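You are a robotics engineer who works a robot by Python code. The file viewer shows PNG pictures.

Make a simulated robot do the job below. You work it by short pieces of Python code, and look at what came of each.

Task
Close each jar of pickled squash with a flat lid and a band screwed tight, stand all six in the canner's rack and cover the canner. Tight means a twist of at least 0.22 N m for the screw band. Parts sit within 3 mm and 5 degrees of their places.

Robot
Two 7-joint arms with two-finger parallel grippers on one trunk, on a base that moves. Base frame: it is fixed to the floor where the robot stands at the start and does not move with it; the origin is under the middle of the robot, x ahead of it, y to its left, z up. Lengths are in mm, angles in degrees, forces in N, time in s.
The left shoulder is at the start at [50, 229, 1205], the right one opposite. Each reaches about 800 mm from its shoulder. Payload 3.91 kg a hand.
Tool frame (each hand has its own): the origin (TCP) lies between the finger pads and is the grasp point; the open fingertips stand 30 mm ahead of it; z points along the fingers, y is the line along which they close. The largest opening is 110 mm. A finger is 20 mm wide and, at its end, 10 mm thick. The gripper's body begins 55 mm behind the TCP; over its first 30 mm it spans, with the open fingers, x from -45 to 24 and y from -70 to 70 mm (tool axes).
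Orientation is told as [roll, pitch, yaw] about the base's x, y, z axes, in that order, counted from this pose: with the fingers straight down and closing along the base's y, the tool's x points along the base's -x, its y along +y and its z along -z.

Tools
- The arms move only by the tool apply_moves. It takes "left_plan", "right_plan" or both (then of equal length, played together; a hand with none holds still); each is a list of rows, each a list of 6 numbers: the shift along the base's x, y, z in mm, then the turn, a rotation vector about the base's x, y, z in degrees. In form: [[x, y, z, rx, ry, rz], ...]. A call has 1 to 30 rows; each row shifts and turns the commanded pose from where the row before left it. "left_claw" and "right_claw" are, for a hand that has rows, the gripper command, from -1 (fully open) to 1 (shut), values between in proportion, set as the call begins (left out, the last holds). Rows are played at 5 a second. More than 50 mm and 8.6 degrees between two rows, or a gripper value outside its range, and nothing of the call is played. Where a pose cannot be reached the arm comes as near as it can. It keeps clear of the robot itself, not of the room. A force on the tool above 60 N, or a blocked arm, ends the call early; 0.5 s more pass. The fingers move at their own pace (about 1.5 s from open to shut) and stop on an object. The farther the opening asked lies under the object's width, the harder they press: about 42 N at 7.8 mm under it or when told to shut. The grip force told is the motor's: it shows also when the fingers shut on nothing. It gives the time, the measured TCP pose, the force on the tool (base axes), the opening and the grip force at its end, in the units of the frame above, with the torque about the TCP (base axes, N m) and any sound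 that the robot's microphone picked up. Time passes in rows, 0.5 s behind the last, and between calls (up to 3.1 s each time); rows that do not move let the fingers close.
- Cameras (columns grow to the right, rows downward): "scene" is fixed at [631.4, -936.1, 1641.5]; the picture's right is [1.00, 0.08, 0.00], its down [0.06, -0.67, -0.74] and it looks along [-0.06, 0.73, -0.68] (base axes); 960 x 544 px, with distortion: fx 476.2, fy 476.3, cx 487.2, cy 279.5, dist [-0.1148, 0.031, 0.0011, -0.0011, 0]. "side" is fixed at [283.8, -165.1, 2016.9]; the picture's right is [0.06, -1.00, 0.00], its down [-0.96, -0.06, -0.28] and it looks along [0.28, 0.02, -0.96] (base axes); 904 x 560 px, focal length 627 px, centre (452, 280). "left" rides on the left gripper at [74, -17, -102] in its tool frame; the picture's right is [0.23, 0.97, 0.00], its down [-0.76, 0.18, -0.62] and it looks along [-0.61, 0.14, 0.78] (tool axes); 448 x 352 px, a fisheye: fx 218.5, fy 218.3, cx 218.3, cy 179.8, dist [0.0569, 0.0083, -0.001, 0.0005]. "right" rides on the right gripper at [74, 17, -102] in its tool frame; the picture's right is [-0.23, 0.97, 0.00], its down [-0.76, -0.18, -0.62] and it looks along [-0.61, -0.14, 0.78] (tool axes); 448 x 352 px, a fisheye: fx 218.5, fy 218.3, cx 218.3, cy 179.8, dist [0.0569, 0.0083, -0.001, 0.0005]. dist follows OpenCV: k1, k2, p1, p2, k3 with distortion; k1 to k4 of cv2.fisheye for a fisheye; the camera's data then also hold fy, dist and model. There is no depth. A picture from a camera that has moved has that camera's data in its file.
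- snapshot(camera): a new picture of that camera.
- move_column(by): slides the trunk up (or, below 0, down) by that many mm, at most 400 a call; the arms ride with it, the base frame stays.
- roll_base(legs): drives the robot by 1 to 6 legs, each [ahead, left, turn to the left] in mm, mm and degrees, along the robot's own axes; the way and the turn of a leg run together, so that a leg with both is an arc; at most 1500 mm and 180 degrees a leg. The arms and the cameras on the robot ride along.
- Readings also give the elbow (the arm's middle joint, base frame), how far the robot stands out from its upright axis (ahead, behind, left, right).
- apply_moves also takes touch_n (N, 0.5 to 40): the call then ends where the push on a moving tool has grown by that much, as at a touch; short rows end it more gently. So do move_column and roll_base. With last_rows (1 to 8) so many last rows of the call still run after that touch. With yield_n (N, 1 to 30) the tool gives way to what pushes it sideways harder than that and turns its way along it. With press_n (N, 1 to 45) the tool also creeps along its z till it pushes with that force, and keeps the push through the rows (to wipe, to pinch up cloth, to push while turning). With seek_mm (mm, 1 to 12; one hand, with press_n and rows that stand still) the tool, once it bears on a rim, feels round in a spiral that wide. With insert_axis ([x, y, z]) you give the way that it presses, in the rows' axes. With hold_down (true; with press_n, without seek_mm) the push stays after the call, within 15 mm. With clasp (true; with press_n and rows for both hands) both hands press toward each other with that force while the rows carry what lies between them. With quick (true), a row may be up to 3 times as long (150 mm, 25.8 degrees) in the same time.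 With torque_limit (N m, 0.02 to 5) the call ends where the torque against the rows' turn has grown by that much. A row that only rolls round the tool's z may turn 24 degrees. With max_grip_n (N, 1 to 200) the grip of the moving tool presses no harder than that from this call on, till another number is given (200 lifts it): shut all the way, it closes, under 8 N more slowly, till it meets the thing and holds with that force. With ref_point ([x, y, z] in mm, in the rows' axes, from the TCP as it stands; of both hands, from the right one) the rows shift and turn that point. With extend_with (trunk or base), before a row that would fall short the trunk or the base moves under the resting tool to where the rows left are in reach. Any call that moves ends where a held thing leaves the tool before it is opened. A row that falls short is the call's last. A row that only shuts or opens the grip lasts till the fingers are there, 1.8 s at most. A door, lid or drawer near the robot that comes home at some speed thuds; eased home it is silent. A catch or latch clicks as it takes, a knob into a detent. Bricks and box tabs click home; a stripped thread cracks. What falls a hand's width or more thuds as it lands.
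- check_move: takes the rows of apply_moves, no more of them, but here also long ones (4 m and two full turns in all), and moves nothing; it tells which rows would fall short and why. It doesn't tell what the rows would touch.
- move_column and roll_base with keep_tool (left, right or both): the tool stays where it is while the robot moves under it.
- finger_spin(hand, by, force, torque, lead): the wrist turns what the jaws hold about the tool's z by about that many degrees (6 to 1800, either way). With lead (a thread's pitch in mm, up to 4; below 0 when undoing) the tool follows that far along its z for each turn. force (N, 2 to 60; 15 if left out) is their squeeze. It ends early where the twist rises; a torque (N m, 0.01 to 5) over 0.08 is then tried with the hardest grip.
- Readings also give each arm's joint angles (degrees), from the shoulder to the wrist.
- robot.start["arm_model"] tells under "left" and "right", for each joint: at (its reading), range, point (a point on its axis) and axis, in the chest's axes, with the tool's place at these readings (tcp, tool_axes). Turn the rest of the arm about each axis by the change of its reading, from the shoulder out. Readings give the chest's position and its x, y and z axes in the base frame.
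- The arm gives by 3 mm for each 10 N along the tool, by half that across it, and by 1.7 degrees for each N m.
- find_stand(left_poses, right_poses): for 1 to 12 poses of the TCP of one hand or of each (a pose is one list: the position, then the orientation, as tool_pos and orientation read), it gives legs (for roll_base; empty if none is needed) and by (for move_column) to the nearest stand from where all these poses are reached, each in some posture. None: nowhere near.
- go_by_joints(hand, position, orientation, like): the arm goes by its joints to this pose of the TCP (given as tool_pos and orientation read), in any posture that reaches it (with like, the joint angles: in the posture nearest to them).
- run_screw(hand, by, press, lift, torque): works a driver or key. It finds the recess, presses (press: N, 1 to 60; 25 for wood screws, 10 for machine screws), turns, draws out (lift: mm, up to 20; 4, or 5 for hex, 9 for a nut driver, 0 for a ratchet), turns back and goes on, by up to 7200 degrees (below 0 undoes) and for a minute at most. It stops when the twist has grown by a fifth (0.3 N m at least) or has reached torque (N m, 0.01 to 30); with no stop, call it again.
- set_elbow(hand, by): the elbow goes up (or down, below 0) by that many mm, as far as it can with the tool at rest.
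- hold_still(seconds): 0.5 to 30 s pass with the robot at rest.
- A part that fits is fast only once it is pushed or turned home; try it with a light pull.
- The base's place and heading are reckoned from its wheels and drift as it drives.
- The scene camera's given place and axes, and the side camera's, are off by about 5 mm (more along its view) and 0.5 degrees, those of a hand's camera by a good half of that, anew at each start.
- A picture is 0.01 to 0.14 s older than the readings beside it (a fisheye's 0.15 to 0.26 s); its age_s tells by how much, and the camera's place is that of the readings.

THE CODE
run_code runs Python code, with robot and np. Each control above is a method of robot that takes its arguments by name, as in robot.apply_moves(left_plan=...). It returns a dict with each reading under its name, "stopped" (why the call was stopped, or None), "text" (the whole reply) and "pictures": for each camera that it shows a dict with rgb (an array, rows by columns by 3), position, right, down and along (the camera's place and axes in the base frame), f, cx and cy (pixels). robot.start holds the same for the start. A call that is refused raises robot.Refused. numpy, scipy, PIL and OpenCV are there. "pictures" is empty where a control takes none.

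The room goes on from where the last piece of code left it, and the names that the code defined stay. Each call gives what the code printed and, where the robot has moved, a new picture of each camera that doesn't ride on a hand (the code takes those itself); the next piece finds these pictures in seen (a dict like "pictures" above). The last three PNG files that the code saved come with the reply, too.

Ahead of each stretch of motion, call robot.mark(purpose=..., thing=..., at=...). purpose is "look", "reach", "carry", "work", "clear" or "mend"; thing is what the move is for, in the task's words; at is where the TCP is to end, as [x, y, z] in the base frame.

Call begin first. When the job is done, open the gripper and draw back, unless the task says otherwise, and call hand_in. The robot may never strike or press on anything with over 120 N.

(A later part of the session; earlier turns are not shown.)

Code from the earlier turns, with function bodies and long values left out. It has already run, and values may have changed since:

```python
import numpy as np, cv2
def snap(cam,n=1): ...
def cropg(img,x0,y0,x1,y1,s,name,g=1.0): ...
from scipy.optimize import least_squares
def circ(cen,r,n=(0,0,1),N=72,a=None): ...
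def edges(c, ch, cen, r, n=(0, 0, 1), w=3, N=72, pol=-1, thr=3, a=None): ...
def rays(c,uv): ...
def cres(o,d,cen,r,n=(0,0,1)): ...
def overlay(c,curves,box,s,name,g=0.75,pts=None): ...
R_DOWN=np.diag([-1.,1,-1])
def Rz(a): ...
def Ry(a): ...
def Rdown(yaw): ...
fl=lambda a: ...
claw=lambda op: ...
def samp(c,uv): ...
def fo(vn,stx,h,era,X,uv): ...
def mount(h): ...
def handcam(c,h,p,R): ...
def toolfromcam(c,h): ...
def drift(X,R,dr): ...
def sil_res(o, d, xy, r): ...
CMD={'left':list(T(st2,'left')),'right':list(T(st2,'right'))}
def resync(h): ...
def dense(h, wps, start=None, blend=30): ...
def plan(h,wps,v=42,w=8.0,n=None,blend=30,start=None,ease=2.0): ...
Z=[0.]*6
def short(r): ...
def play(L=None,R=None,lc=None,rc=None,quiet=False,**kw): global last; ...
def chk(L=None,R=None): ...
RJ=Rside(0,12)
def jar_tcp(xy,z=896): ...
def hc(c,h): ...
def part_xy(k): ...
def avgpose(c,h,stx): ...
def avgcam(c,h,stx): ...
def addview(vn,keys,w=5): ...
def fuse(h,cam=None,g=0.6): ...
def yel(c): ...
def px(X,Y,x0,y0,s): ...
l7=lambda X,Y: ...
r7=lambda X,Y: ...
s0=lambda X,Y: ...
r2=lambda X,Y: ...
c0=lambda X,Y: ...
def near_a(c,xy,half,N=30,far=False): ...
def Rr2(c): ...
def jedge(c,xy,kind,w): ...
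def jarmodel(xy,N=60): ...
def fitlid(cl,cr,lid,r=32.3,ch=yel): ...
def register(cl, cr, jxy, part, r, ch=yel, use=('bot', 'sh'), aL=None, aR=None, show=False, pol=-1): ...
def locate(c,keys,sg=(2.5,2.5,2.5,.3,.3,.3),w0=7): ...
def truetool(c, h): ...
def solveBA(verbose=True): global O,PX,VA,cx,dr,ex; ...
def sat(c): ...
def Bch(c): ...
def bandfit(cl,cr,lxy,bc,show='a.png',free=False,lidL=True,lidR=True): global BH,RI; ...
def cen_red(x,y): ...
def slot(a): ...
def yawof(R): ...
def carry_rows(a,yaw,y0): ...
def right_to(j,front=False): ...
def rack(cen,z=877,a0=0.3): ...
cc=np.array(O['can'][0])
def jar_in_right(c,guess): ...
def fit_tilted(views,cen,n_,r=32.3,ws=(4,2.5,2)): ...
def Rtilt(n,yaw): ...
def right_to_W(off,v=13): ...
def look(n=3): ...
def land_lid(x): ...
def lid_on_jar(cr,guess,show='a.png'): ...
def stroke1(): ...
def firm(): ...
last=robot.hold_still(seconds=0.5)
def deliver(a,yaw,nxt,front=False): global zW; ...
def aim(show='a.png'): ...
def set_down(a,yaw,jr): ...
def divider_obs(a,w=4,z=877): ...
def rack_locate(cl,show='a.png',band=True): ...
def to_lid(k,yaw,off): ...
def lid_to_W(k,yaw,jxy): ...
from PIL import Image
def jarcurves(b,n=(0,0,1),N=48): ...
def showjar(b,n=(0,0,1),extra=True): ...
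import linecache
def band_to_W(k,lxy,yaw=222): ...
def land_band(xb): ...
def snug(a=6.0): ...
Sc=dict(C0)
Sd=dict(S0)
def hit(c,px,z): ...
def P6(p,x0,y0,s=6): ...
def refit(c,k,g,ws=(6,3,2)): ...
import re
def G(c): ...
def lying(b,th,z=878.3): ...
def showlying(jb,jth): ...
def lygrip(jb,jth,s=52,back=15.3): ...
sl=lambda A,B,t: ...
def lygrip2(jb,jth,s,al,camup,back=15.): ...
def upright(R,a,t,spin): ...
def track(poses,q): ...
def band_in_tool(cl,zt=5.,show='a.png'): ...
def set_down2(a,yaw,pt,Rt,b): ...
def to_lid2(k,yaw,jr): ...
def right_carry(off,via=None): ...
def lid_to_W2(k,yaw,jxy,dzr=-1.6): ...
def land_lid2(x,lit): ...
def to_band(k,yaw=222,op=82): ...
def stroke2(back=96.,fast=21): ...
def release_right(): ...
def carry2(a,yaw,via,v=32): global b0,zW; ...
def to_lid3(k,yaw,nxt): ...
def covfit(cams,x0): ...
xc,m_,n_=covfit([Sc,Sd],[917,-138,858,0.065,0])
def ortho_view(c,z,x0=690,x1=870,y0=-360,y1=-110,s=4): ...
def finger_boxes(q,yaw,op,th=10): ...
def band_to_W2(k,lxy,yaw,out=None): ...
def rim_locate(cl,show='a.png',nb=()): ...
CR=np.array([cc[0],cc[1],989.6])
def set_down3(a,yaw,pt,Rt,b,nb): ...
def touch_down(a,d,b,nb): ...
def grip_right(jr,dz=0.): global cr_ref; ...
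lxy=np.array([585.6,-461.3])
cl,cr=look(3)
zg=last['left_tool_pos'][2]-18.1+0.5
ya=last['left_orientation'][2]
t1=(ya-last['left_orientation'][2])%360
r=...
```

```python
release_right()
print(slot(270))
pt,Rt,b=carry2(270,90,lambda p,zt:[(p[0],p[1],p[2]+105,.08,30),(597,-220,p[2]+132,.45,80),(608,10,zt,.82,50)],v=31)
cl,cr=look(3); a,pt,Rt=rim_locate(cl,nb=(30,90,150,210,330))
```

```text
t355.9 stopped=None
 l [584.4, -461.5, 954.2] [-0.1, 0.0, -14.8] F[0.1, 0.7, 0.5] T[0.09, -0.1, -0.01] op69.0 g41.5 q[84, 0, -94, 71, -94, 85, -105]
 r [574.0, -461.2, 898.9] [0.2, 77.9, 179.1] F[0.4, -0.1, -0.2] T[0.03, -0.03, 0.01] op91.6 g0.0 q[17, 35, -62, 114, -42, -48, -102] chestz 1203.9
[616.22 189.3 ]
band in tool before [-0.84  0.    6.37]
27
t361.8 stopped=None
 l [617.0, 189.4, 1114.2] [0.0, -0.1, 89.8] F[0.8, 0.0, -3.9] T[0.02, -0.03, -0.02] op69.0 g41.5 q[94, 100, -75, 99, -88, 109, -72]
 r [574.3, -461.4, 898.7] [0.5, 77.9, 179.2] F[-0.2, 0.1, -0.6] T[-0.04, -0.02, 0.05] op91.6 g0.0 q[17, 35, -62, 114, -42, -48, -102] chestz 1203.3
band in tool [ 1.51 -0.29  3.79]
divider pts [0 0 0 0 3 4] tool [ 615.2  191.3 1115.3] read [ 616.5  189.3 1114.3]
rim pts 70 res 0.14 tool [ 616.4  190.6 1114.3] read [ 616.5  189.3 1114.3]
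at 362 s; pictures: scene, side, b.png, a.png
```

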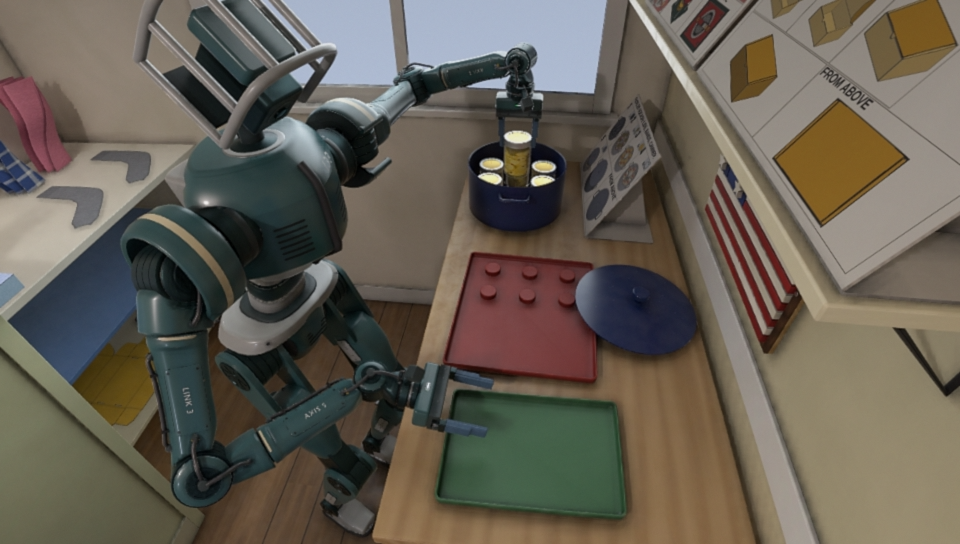

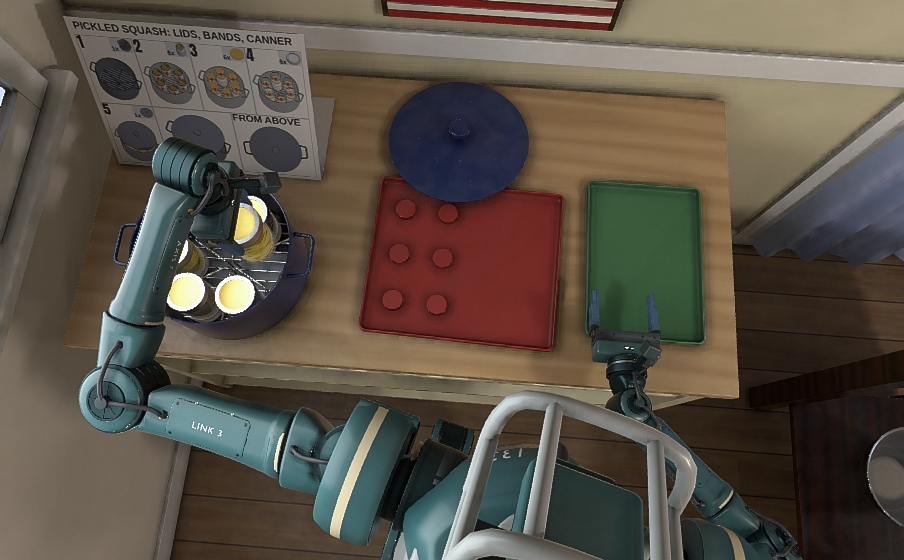

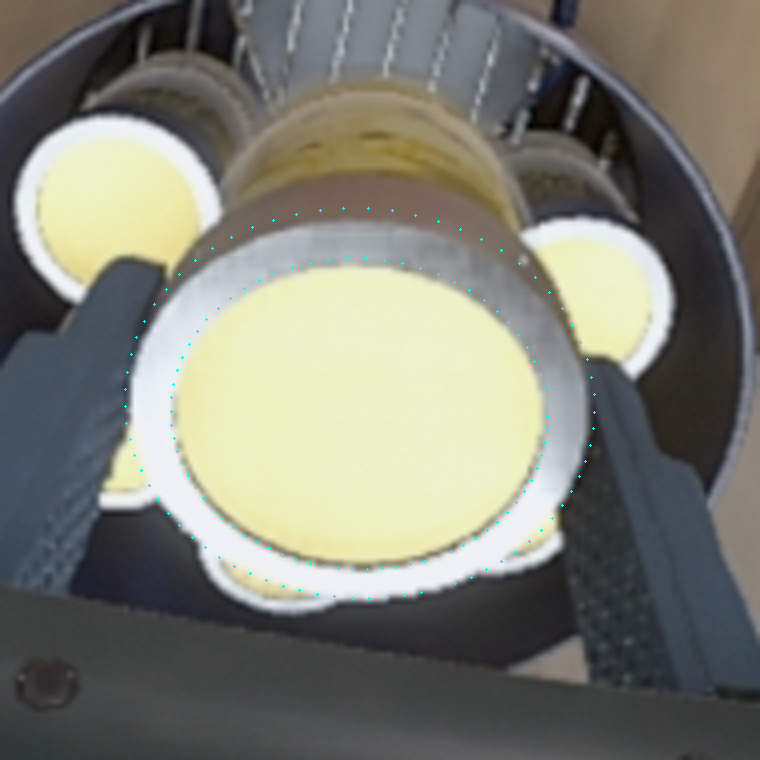

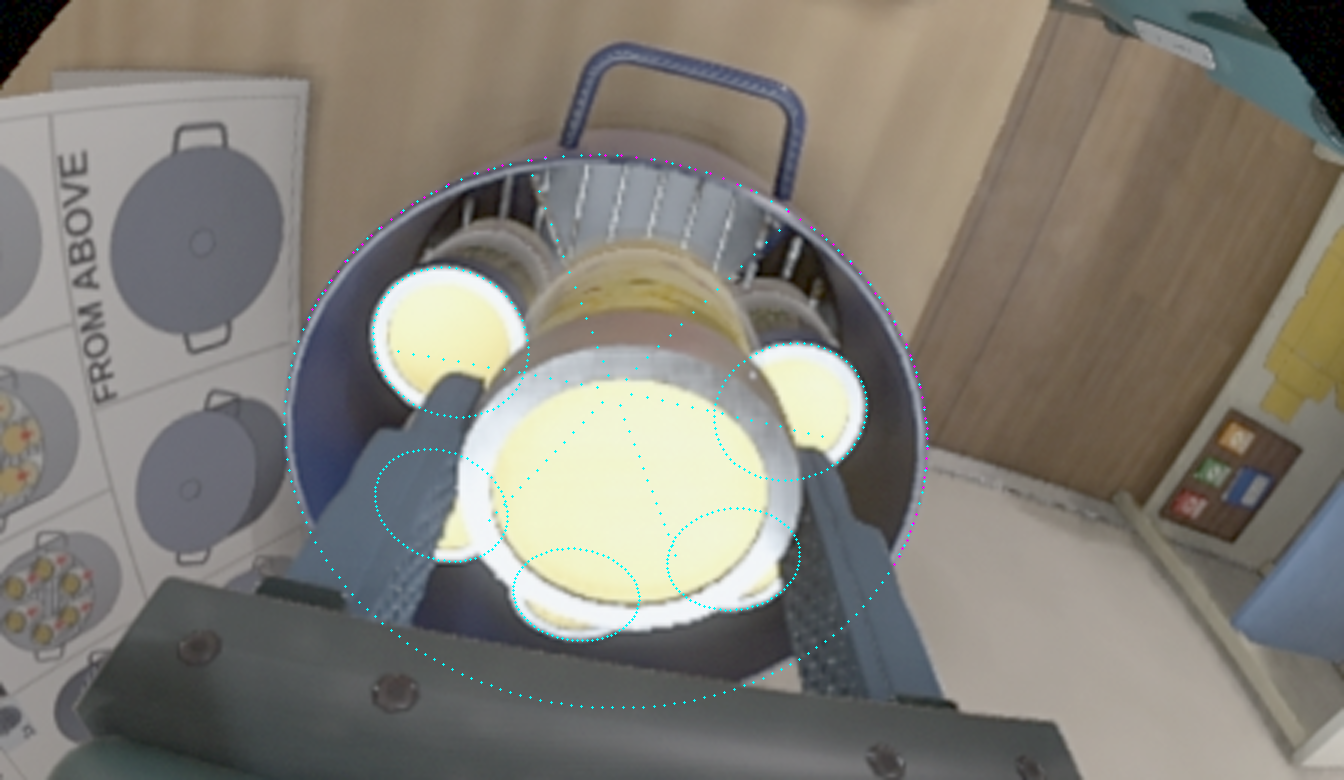

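```python
b=np.array([-0.84,0,6.4])
p2,p3,R3=set_down3(270,90,pt,Rt,b,(210,330))
```

```text
t364.1 stopped=None
 l [616.3, 186.8, 973.1] [0.0, -0.1, 89.8] F[0.2, -0.6, -2.9] T[-0.01, 0.0, 0.0] op69.0 g41.2 q[91, 102, -98, 102, -92, 83, -72]
 r [574.2, -461.3, 898.6] [0.4, 77.8, 179.3] F[0.7, 0.0, 0.3] T[0.0, -0.01, -0.01] op91.6 g0.0 q[17, 35, -62, 114, -42, -48, -101] chestz 1204.0
divider pts [0 7 2 0 5 4] tool [616.3 186.  972.3] read [616.1 187.1 973.3]
rim pts 18 res 0.18 tool [616.5 187.6 973.3] read [616.1 187.1 973.3]
jar-slot: dividers [ 0.09 -2.42] rim [ 0.25 -0.82]
at 364 s; pictures: scene, side, a.png
```

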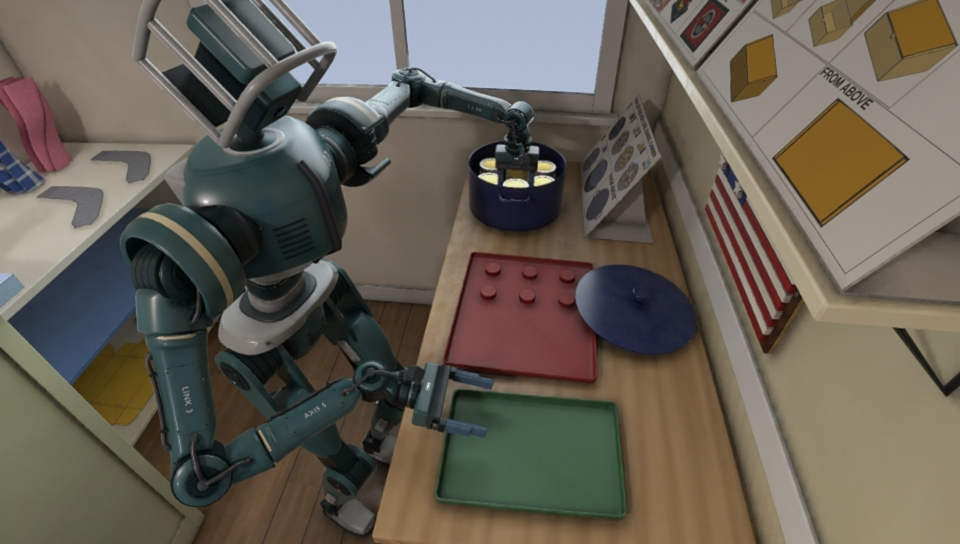

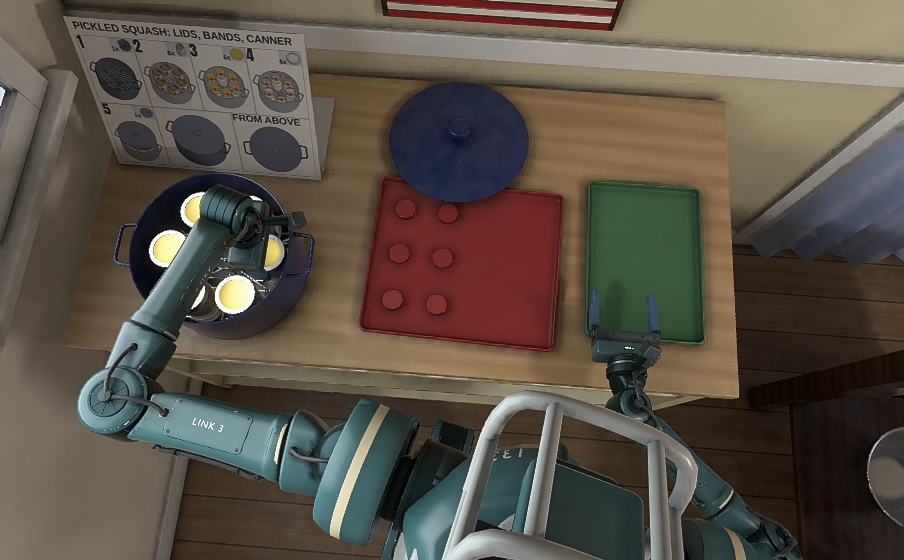

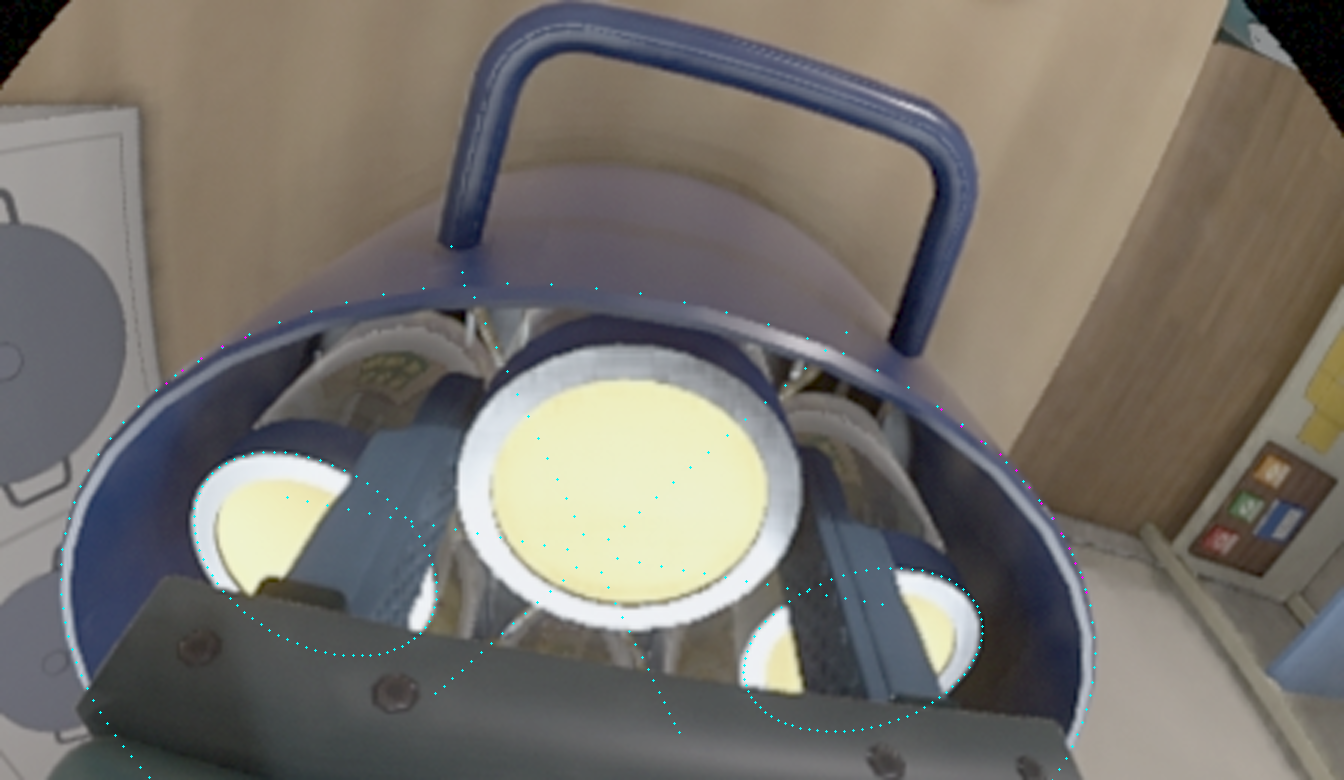

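```python
touch_down(270,[-0.2,1.0],b,(210,330))
# the cover, measured from the fixed cameras while the hand rests
S7=snap('scene',4); C7=snap('side',4); Sc['rgb']=S7['rgb']; Sd['rgb']=C7['rgb']
xc,m_,n_=covfit([Sc,Sd],xc); np.set_printoptions(precision=3); print(xc,m_,n_); np.set_printoptions(precision=2)
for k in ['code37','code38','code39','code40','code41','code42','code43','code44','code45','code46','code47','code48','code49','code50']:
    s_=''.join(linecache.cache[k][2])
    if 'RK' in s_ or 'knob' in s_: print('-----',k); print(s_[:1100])
```

```text
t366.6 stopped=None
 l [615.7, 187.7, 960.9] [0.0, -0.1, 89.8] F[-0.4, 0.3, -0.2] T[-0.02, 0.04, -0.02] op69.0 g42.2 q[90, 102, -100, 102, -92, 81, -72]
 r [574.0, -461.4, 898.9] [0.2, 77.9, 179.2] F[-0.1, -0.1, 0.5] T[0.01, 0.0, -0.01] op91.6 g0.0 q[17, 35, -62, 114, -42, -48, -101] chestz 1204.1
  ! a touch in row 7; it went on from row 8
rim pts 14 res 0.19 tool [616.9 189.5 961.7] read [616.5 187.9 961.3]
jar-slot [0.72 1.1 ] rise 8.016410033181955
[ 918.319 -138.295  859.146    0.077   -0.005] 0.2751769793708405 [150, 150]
at 367 s; pictures: scene, side, a.png
```

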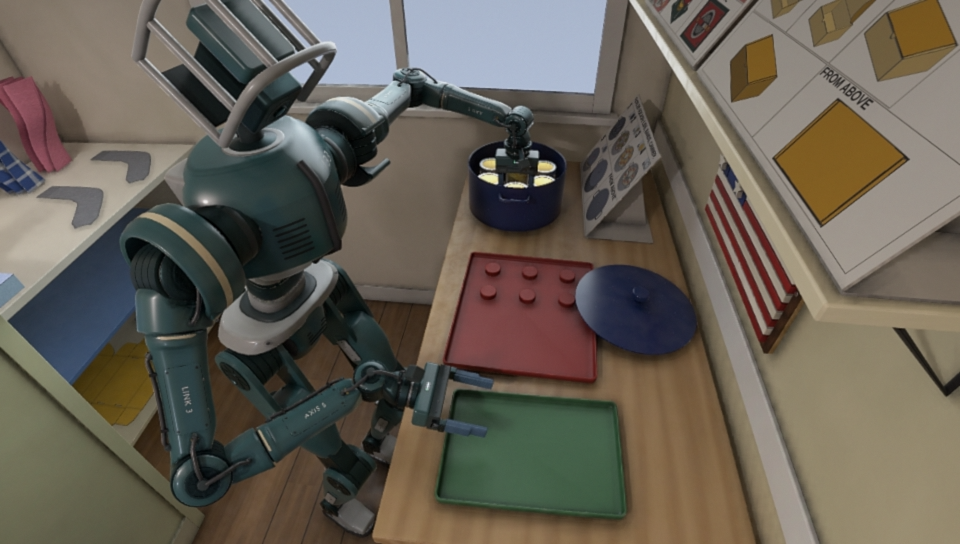

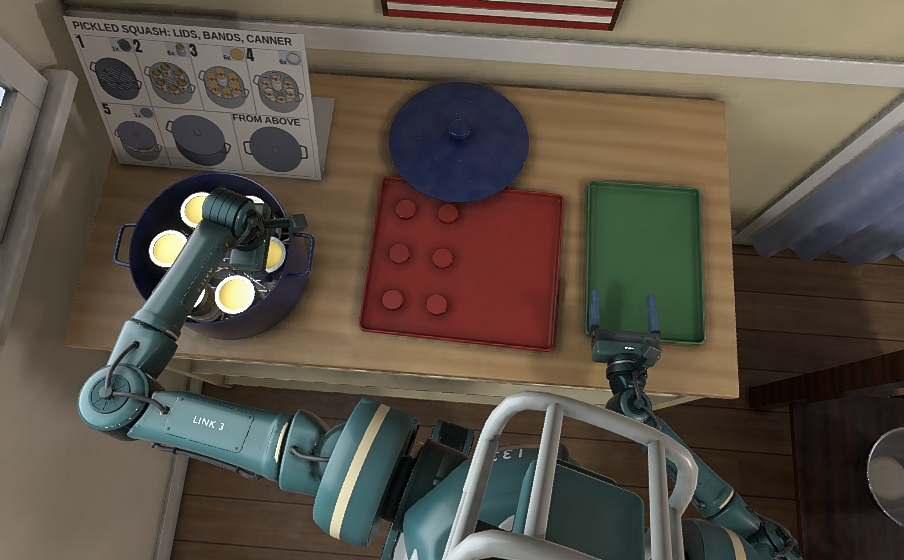

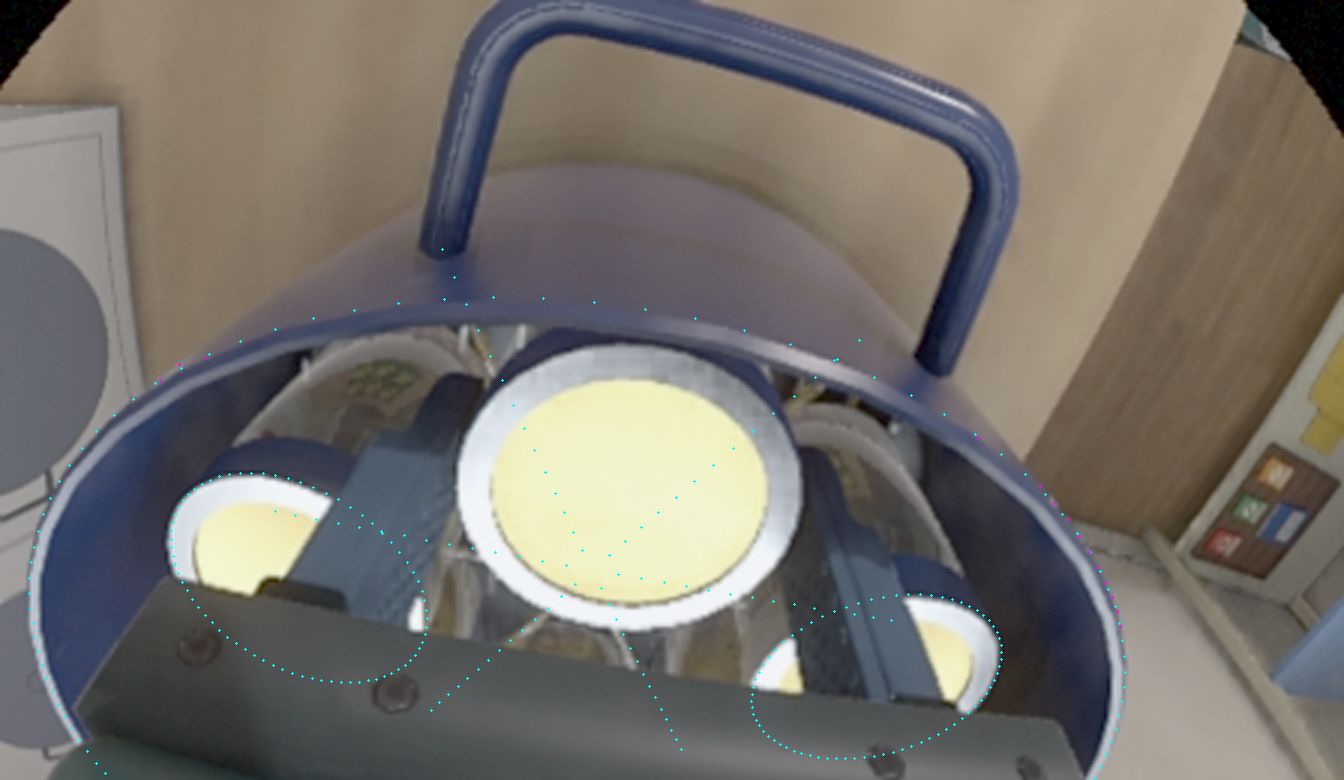

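```python
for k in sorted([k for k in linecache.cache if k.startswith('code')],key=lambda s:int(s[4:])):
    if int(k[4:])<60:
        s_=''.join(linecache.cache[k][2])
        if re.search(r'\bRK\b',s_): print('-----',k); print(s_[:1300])
n_c=np.array([xc[3],xc[4],1]); n_c/=np.linalg.norm(n_c)
def covcurves(c0_,n): return [circ(c0_,144.3,n,N=150),circ(c0_+n*42,20,n,N=30),circ(c0_+n*31,20,n,N=30)]
cv=covcurves(xc[:3],n_c)
i1=overlay(Sc,cv,(615,270,665,320),14,None,0.6); i2=overlay(Sd,cv,(435,105,485,155),14,None,0.6); Image.fromarray(np.hstack([i1,i2])).save('a.png')
cl,cr=look(4); overlay(cr,cv,(0,50,160,170),8,'b.png',0.7);
```

```text
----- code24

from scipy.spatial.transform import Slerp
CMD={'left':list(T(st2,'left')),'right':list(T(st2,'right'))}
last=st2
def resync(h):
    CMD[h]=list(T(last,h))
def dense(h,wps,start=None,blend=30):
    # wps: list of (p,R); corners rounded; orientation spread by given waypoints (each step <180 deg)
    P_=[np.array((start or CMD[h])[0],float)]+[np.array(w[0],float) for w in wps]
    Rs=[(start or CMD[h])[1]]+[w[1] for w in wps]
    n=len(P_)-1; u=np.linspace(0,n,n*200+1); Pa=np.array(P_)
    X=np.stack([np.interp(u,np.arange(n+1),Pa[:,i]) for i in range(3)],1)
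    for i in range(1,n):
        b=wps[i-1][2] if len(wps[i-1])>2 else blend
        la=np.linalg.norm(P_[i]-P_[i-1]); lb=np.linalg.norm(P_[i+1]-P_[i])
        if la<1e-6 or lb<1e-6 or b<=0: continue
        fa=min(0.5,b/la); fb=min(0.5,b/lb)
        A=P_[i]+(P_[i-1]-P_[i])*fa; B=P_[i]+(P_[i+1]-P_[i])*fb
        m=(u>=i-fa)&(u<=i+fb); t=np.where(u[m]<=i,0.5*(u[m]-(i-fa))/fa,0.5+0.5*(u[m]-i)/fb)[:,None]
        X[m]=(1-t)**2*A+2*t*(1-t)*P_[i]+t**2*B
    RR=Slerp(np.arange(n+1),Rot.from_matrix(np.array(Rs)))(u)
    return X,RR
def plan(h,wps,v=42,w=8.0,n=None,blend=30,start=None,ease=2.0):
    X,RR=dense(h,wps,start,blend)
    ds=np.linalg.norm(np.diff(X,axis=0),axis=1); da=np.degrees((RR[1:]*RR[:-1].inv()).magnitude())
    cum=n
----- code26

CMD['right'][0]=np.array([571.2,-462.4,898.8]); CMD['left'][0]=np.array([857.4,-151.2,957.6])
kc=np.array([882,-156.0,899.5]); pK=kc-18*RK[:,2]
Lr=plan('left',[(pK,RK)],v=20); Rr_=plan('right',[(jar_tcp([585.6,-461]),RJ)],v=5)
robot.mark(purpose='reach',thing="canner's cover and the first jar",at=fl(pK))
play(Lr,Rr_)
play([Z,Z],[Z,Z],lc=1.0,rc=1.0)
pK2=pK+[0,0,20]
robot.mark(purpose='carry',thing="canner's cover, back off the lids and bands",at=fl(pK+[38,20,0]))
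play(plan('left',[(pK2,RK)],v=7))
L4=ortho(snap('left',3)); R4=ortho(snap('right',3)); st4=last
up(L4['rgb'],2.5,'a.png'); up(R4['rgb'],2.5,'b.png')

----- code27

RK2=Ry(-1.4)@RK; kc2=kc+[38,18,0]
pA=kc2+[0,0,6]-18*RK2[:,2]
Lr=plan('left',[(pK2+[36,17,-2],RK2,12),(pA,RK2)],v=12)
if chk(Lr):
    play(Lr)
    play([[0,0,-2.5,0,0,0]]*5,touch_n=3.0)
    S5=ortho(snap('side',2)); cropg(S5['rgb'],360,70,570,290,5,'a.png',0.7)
at 367 s; pictures: a.png, b.png
```

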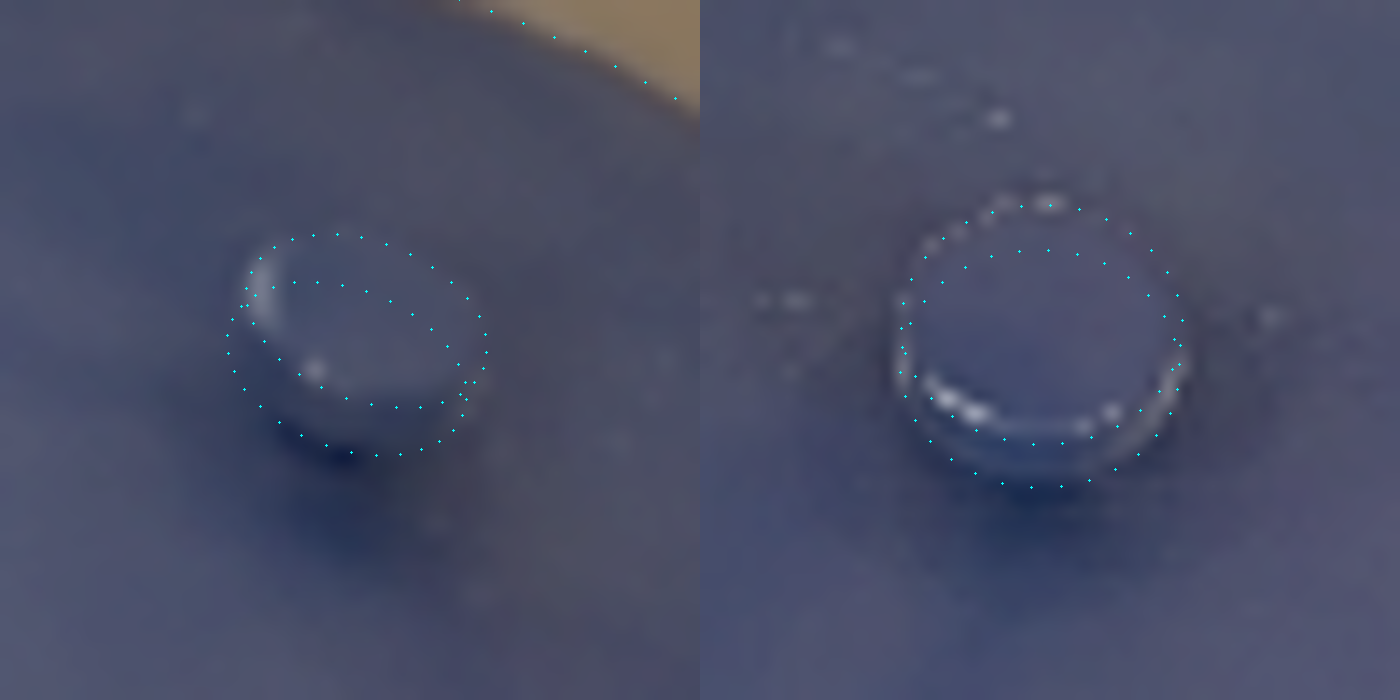

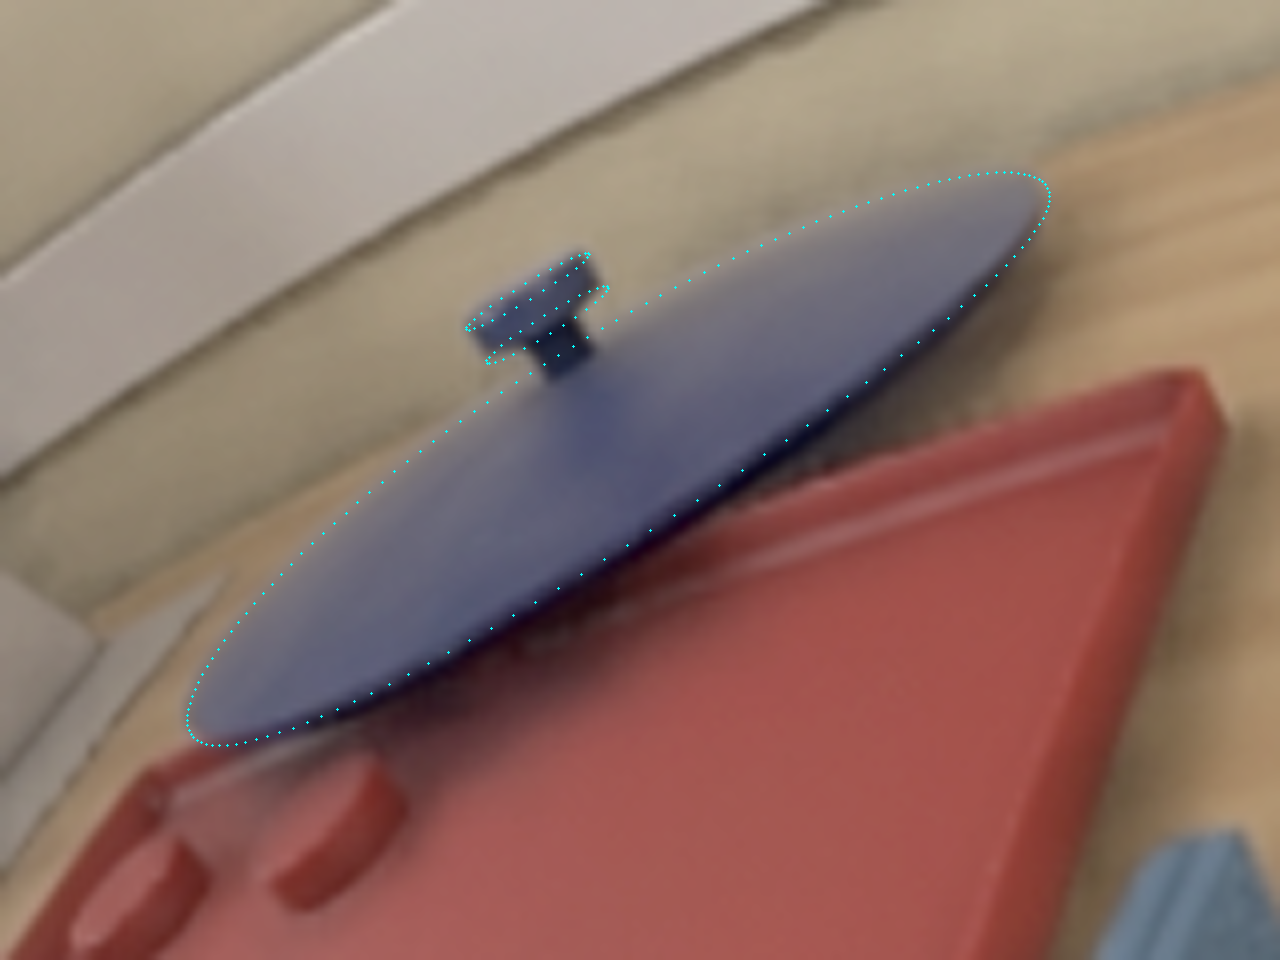

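```python
kc=xc[:3]+n_c*37.0; print(kc)
RK3=Rz(-10)@Ry(-22)@Rz(180)@R_DOWN; print(RK3)
pK=kc-18*RK3[:,2]; p=CMD['left'][0].copy(); R0_=Rdown(90)
Lr=[Z,Z,Z]+plan('left',[(np.r_[p[:2],1058],R0_,26),(np.array([740,20,1056.]),sl(R0_,RK3,.55),60),(pK-100*RK3[:,2],sl(R0_,RK3,.96),30),(pK-42*RK3[:,2],RK3)],v=38,ease=2.5)+[Z,Z]
resync('right'); pr=CMD['right'][0].copy()
Rr_=plan('right',[(pr+[-40,-5,35],RJ,20),(np.array([480,-490,975.]),RJ)],v=14,ease=3)
print(len(Lr),len(Rr_)); assert chk(Lr+[fl(np.r_[42*RK3[:,2],0,0,0])],Rr_)
robot.mark(purpose='clear',thing='jar in the rack',at=fl(p+[0,0,95]))
robot.mark(purpose='reach',thing="canner's cover",at=fl(pK))
play(Lr,Rr_,lc=claw(78))
cl,cr=look(3); pt,Rt=truetool(cl,'L'); print(pt-CMD['left'][0])
overlay(cl,covcurves(xc[:3],n_c),(0,0,448,280),3,'a.png',0.6)
S8=snap('scene',4); C8=snap('side',4); Sc['rgb']=S8['rgb']; Sd['rgb']=C8['rgb']
overlay(Sd,[circ(CR,139.9,N=150)]+[circ([*slot(k),955.3],34.8,N=40) for k in (30,90,150,210,270,330)],(110,160,320,350),5,'c.png',1.3);
```

```text
[ 921.15 -138.47  896.04]
[[ 0.91 -0.17  0.37]
 [-0.16 -0.98 -0.07]
 [ 0.37 -0.   -0.93]]
22 12
t371.5 stopped=None
 l [898.8, -136.8, 950.2] [0.2, 22.5, 170.1] F[-1.1, -0.3, 0.3] T[-0.01, 0.0, 0.01] op77.6 g0.0 q[84, 37, -93, 55, -101, 61, 30]
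 r [479.5, -489.3, 974.6] [0.3, 77.9, -180.0] F[-0.3, 0.7, 0.5] T[0.04, 0.0, 0.0] op91.6 g0.0 q[10, 54, -60, 141, -38, -57, -104] chestz 1201.5
[-1.41 -2.02 -1.85]
at 372 s; pictures: scene, side, a.png, c.png
```

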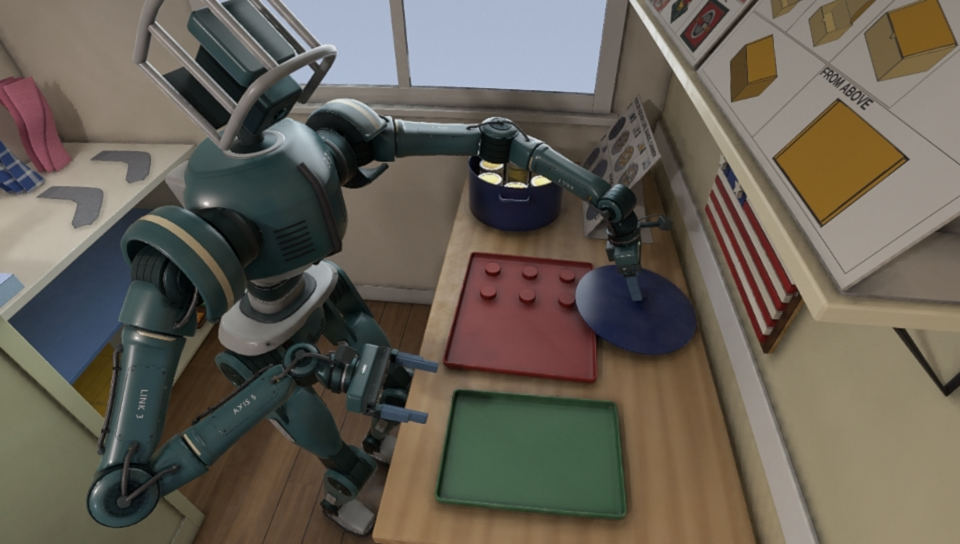

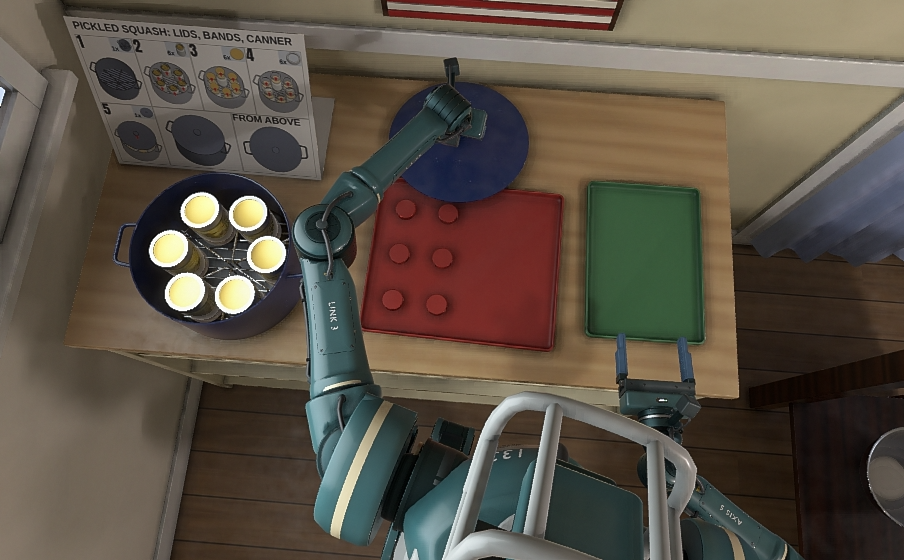

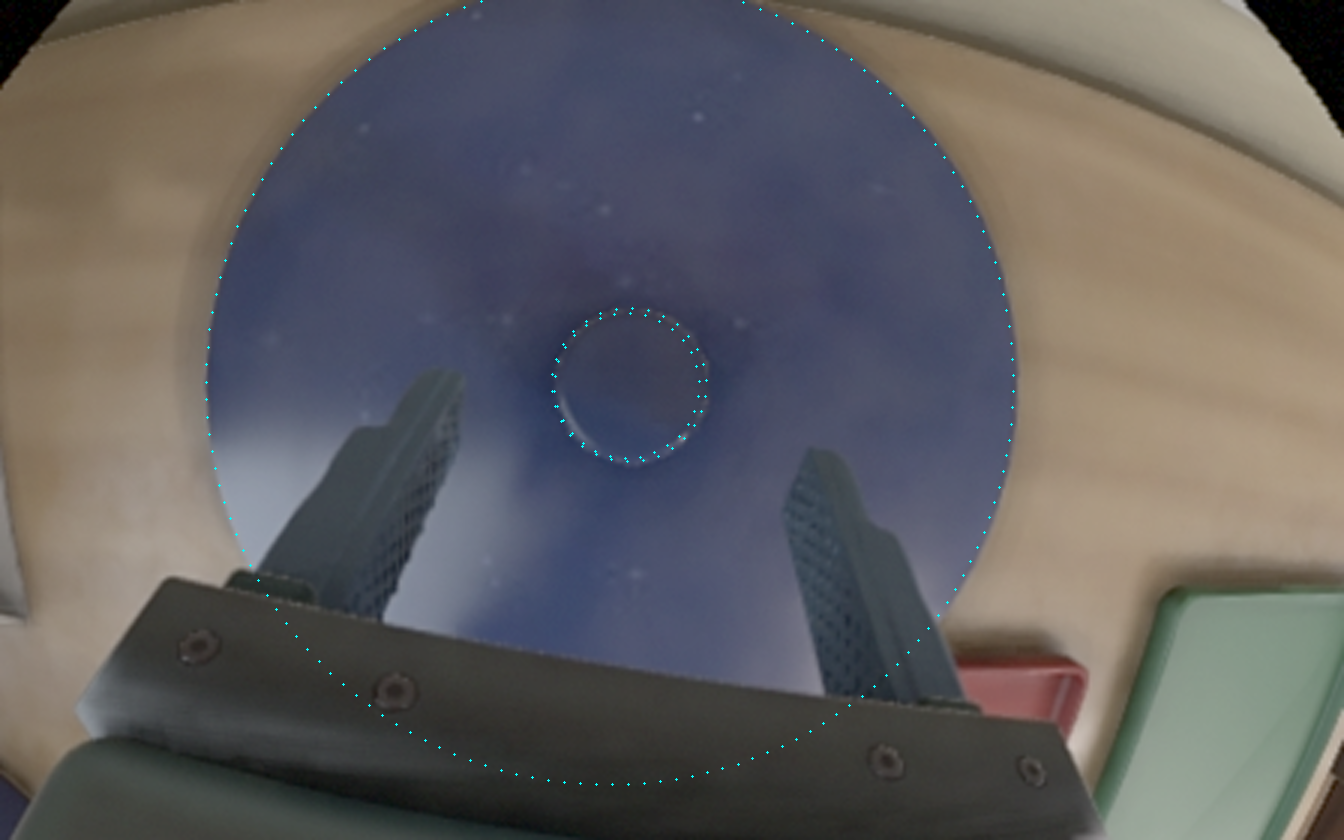

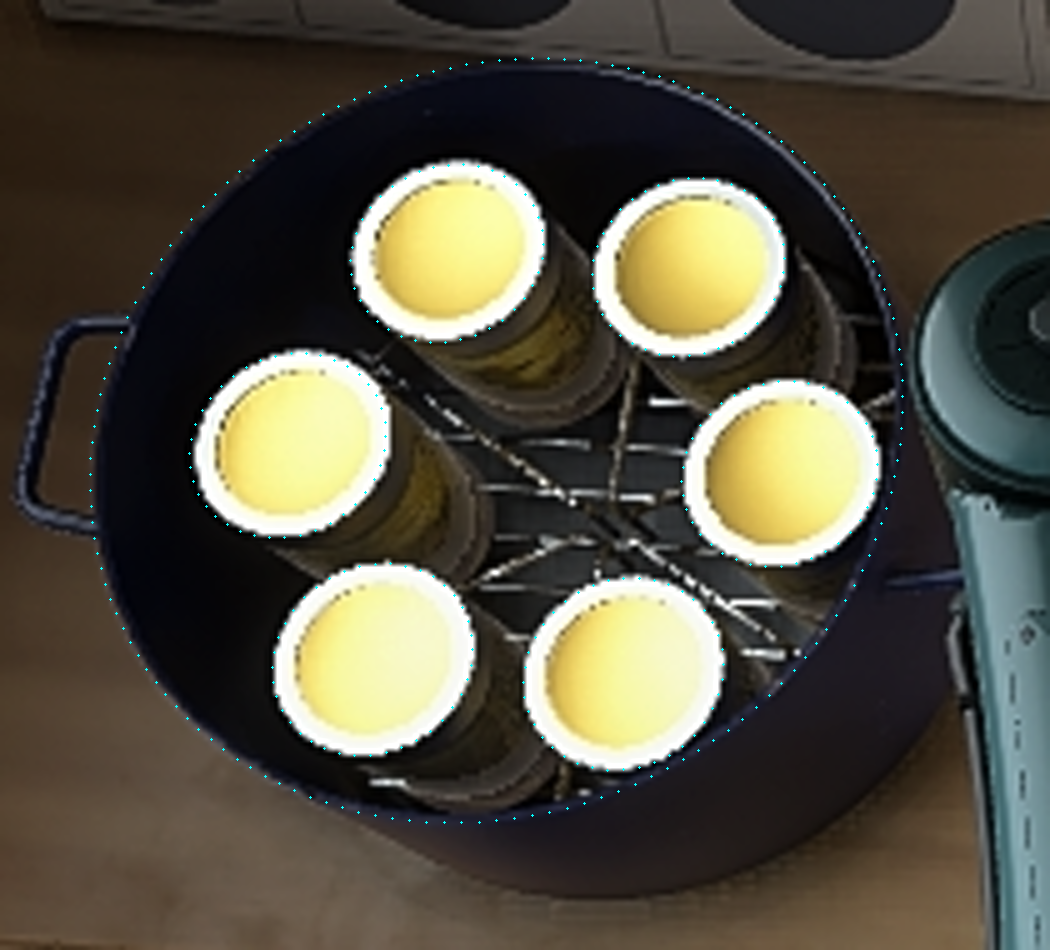

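```python
for k in (30,90,150,210,270,330):
    cen=np.r_[slot(k),955.3]
    for w in (3,2):
        e=edges(Sd,Bch(Sd),cen,35.2,w=w,N=80,thr=12); d=rays(Sd,e)
        s=least_squares(lambda p:cres(Sd['position'],d,[p[0],p[1],955.3],p[2]),[*cen[:2],35.2],loss='cauchy',f_scale=0.5); cen[:2]=s.x[:2]
    print(k,(cen[:2]-slot(k)).round(1),'r',s.x[2].round(1),len(e),'radial',np.linalg.norm(cen[:2]-cc[:2]).round(1))
cropg(C8['rgb'],60,10,330,185,6,'a.png',0.8);
```

```text
30 [ 1.3 -0.4] r 35.0 80 radial 89.4
90 [ 0.9 -1.8] r 34.9 80 radial 86.7
150 [ 0.2 -0.4] r 35.0 80 radial 88.1
210 [ 0.4 -0. ] r 35.0 80 radial 88.2
270 [ 0.4 -0.7] r 34.9 80 radial 89.2
330 [-0.2 -0.6] r 34.8 80 radial 88.6
at 372 s; pictures: a.png
```

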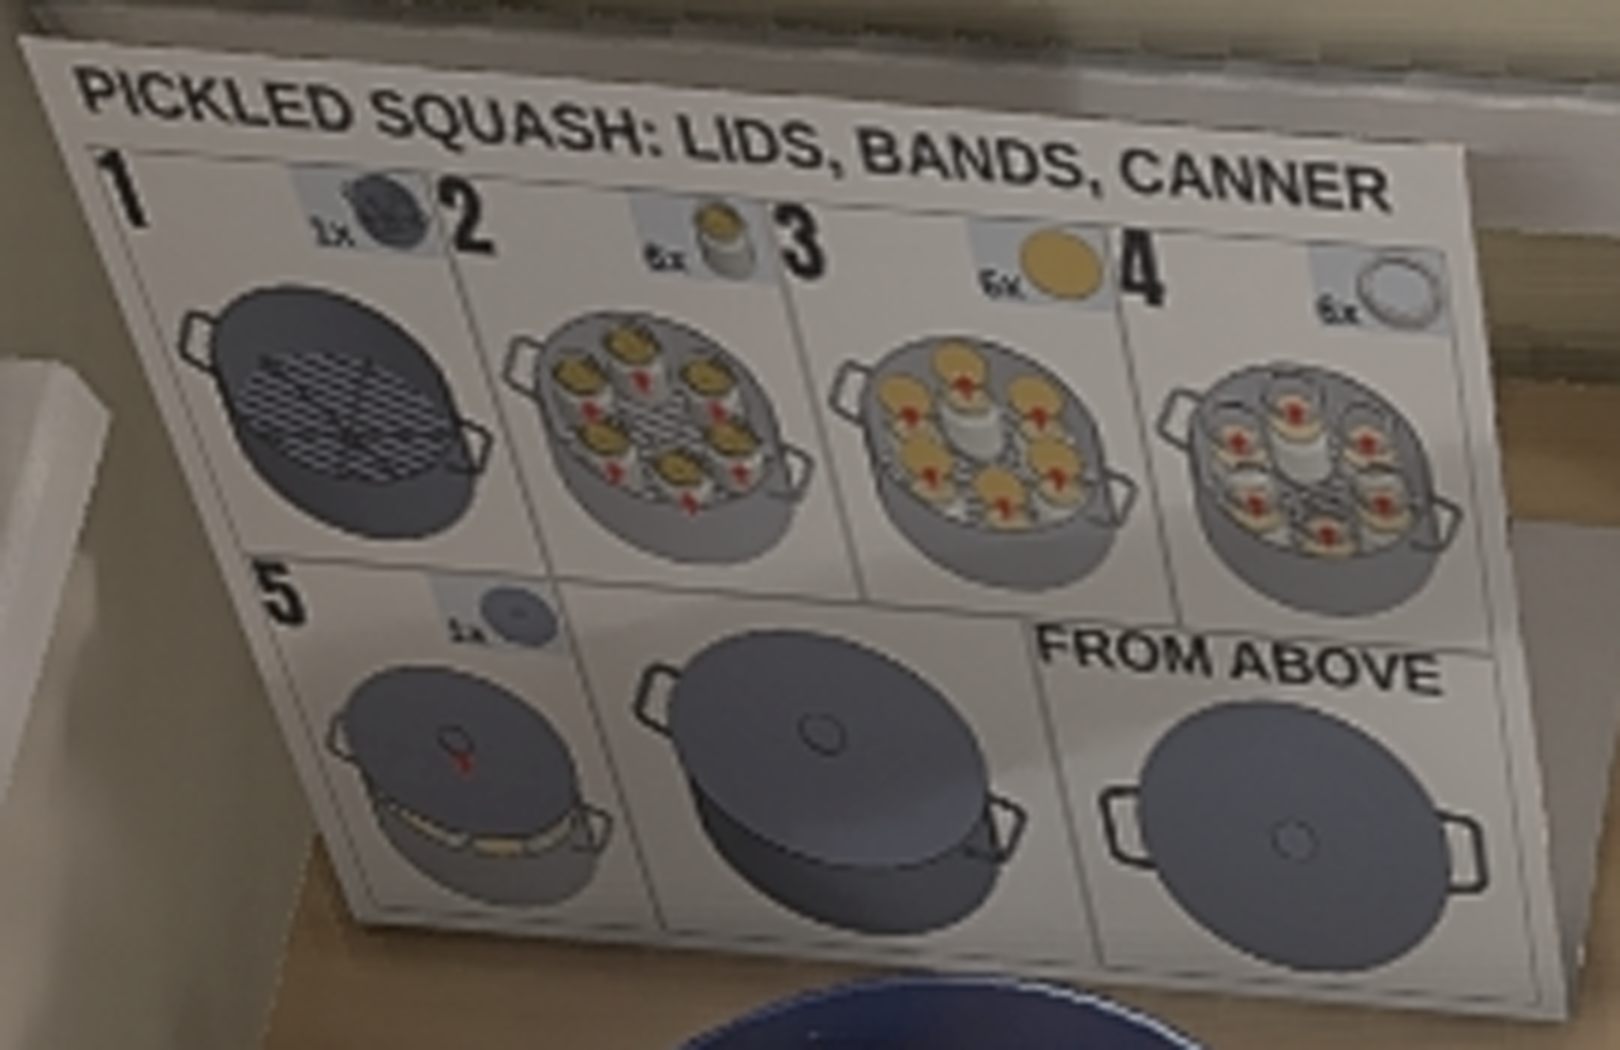

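```python
CMD['left']=[pt+[0.5,0.7,0.5],Rt.copy()]
play(plan('left',[(pK,RK3)],v=14)+[Z],quiet=True)
play([Z],lc=1.0,max_grip_n=200); assert 35<last['left_opening']<43 and last['left_grasp_force']>36
def cover_in_tool(cl,c0_,n0,show='a.png',ws=(5,3,2)):
    a=cl['rgb'].astype(float); ch=a[:,:,2]-a[:,:,0]; x=np.r_[c0_,n0[0]/n0[2],n0[1]/n0[2]]; x0=x.copy()
    for w in ws:
        e=edges(cl,ch,x[:3],144.3,(x[3],x[4],1),w=w,N=200,thr=3); e=e[e[:,1]<178+0.14*(e[:,0]-50)]; d=rays(cl,e)
        s=least_squares(lambda p:np.r_[cres(cl['position'],d,p[:3],144.3,(p[3],p[4],1))/0.5,(p[:3]-x0[:3])/3,(p[3:]-x0[3:])/0.03],x,loss='cauchy'); x=s.x
    pt,Rt=truetool(cl,'L'); n=np.array([x[3],x[4],1]); n/=np.linalg.norm(n)
    print('cover',x[:3].round(1),'tilt',np.degrees(x[3:]).round(2),'pts',len(e),'res',np.median(np.abs(s.fun)).round(2),'in tool',(Rt.T@(x[:3]-pt)).round(1),(Rt.T@n).round(3))
    if show: overlay(cl,covcurves(x[:3],n),(0,0,448,280),3,show,0.6,pts=e)
    return Rt.T@(x[:3]-pt),Rt.T@n,pt,Rt
cl,cr=look(3); ct,nt,pt,Rt=cover_in_tool(cl,xc[:3],n_c)
```

```text
t373.9 stopped=None
 l [913.7, -137.5, 913.3] [-0.2, 21.8, 169.8] F[0.2, 0.3, 0.4] T[-0.04, 0.04, 0.0] op38.9 g42.5 q[80, 31, -92, 42, -99, 58, 23]
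 r [479.5, -489.3, 974.5] [0.3, 77.9, -180.0] F[-0.2, -0.5, 0.7] T[0.01, 0.0, 0.04] op91.6 g0.1 q[10, 54, -60, 141, -38, -57, -104] chestz 1201.5
cover [ 918.  -138.5  861.5] tilt [ 4.79 -0.48] pts 92 res 0.23 in tool [-14.8   0.7  49.8] [ 0.45 -0.01 -0.89]
at 374 s; pictures: scene, side, a.png
```

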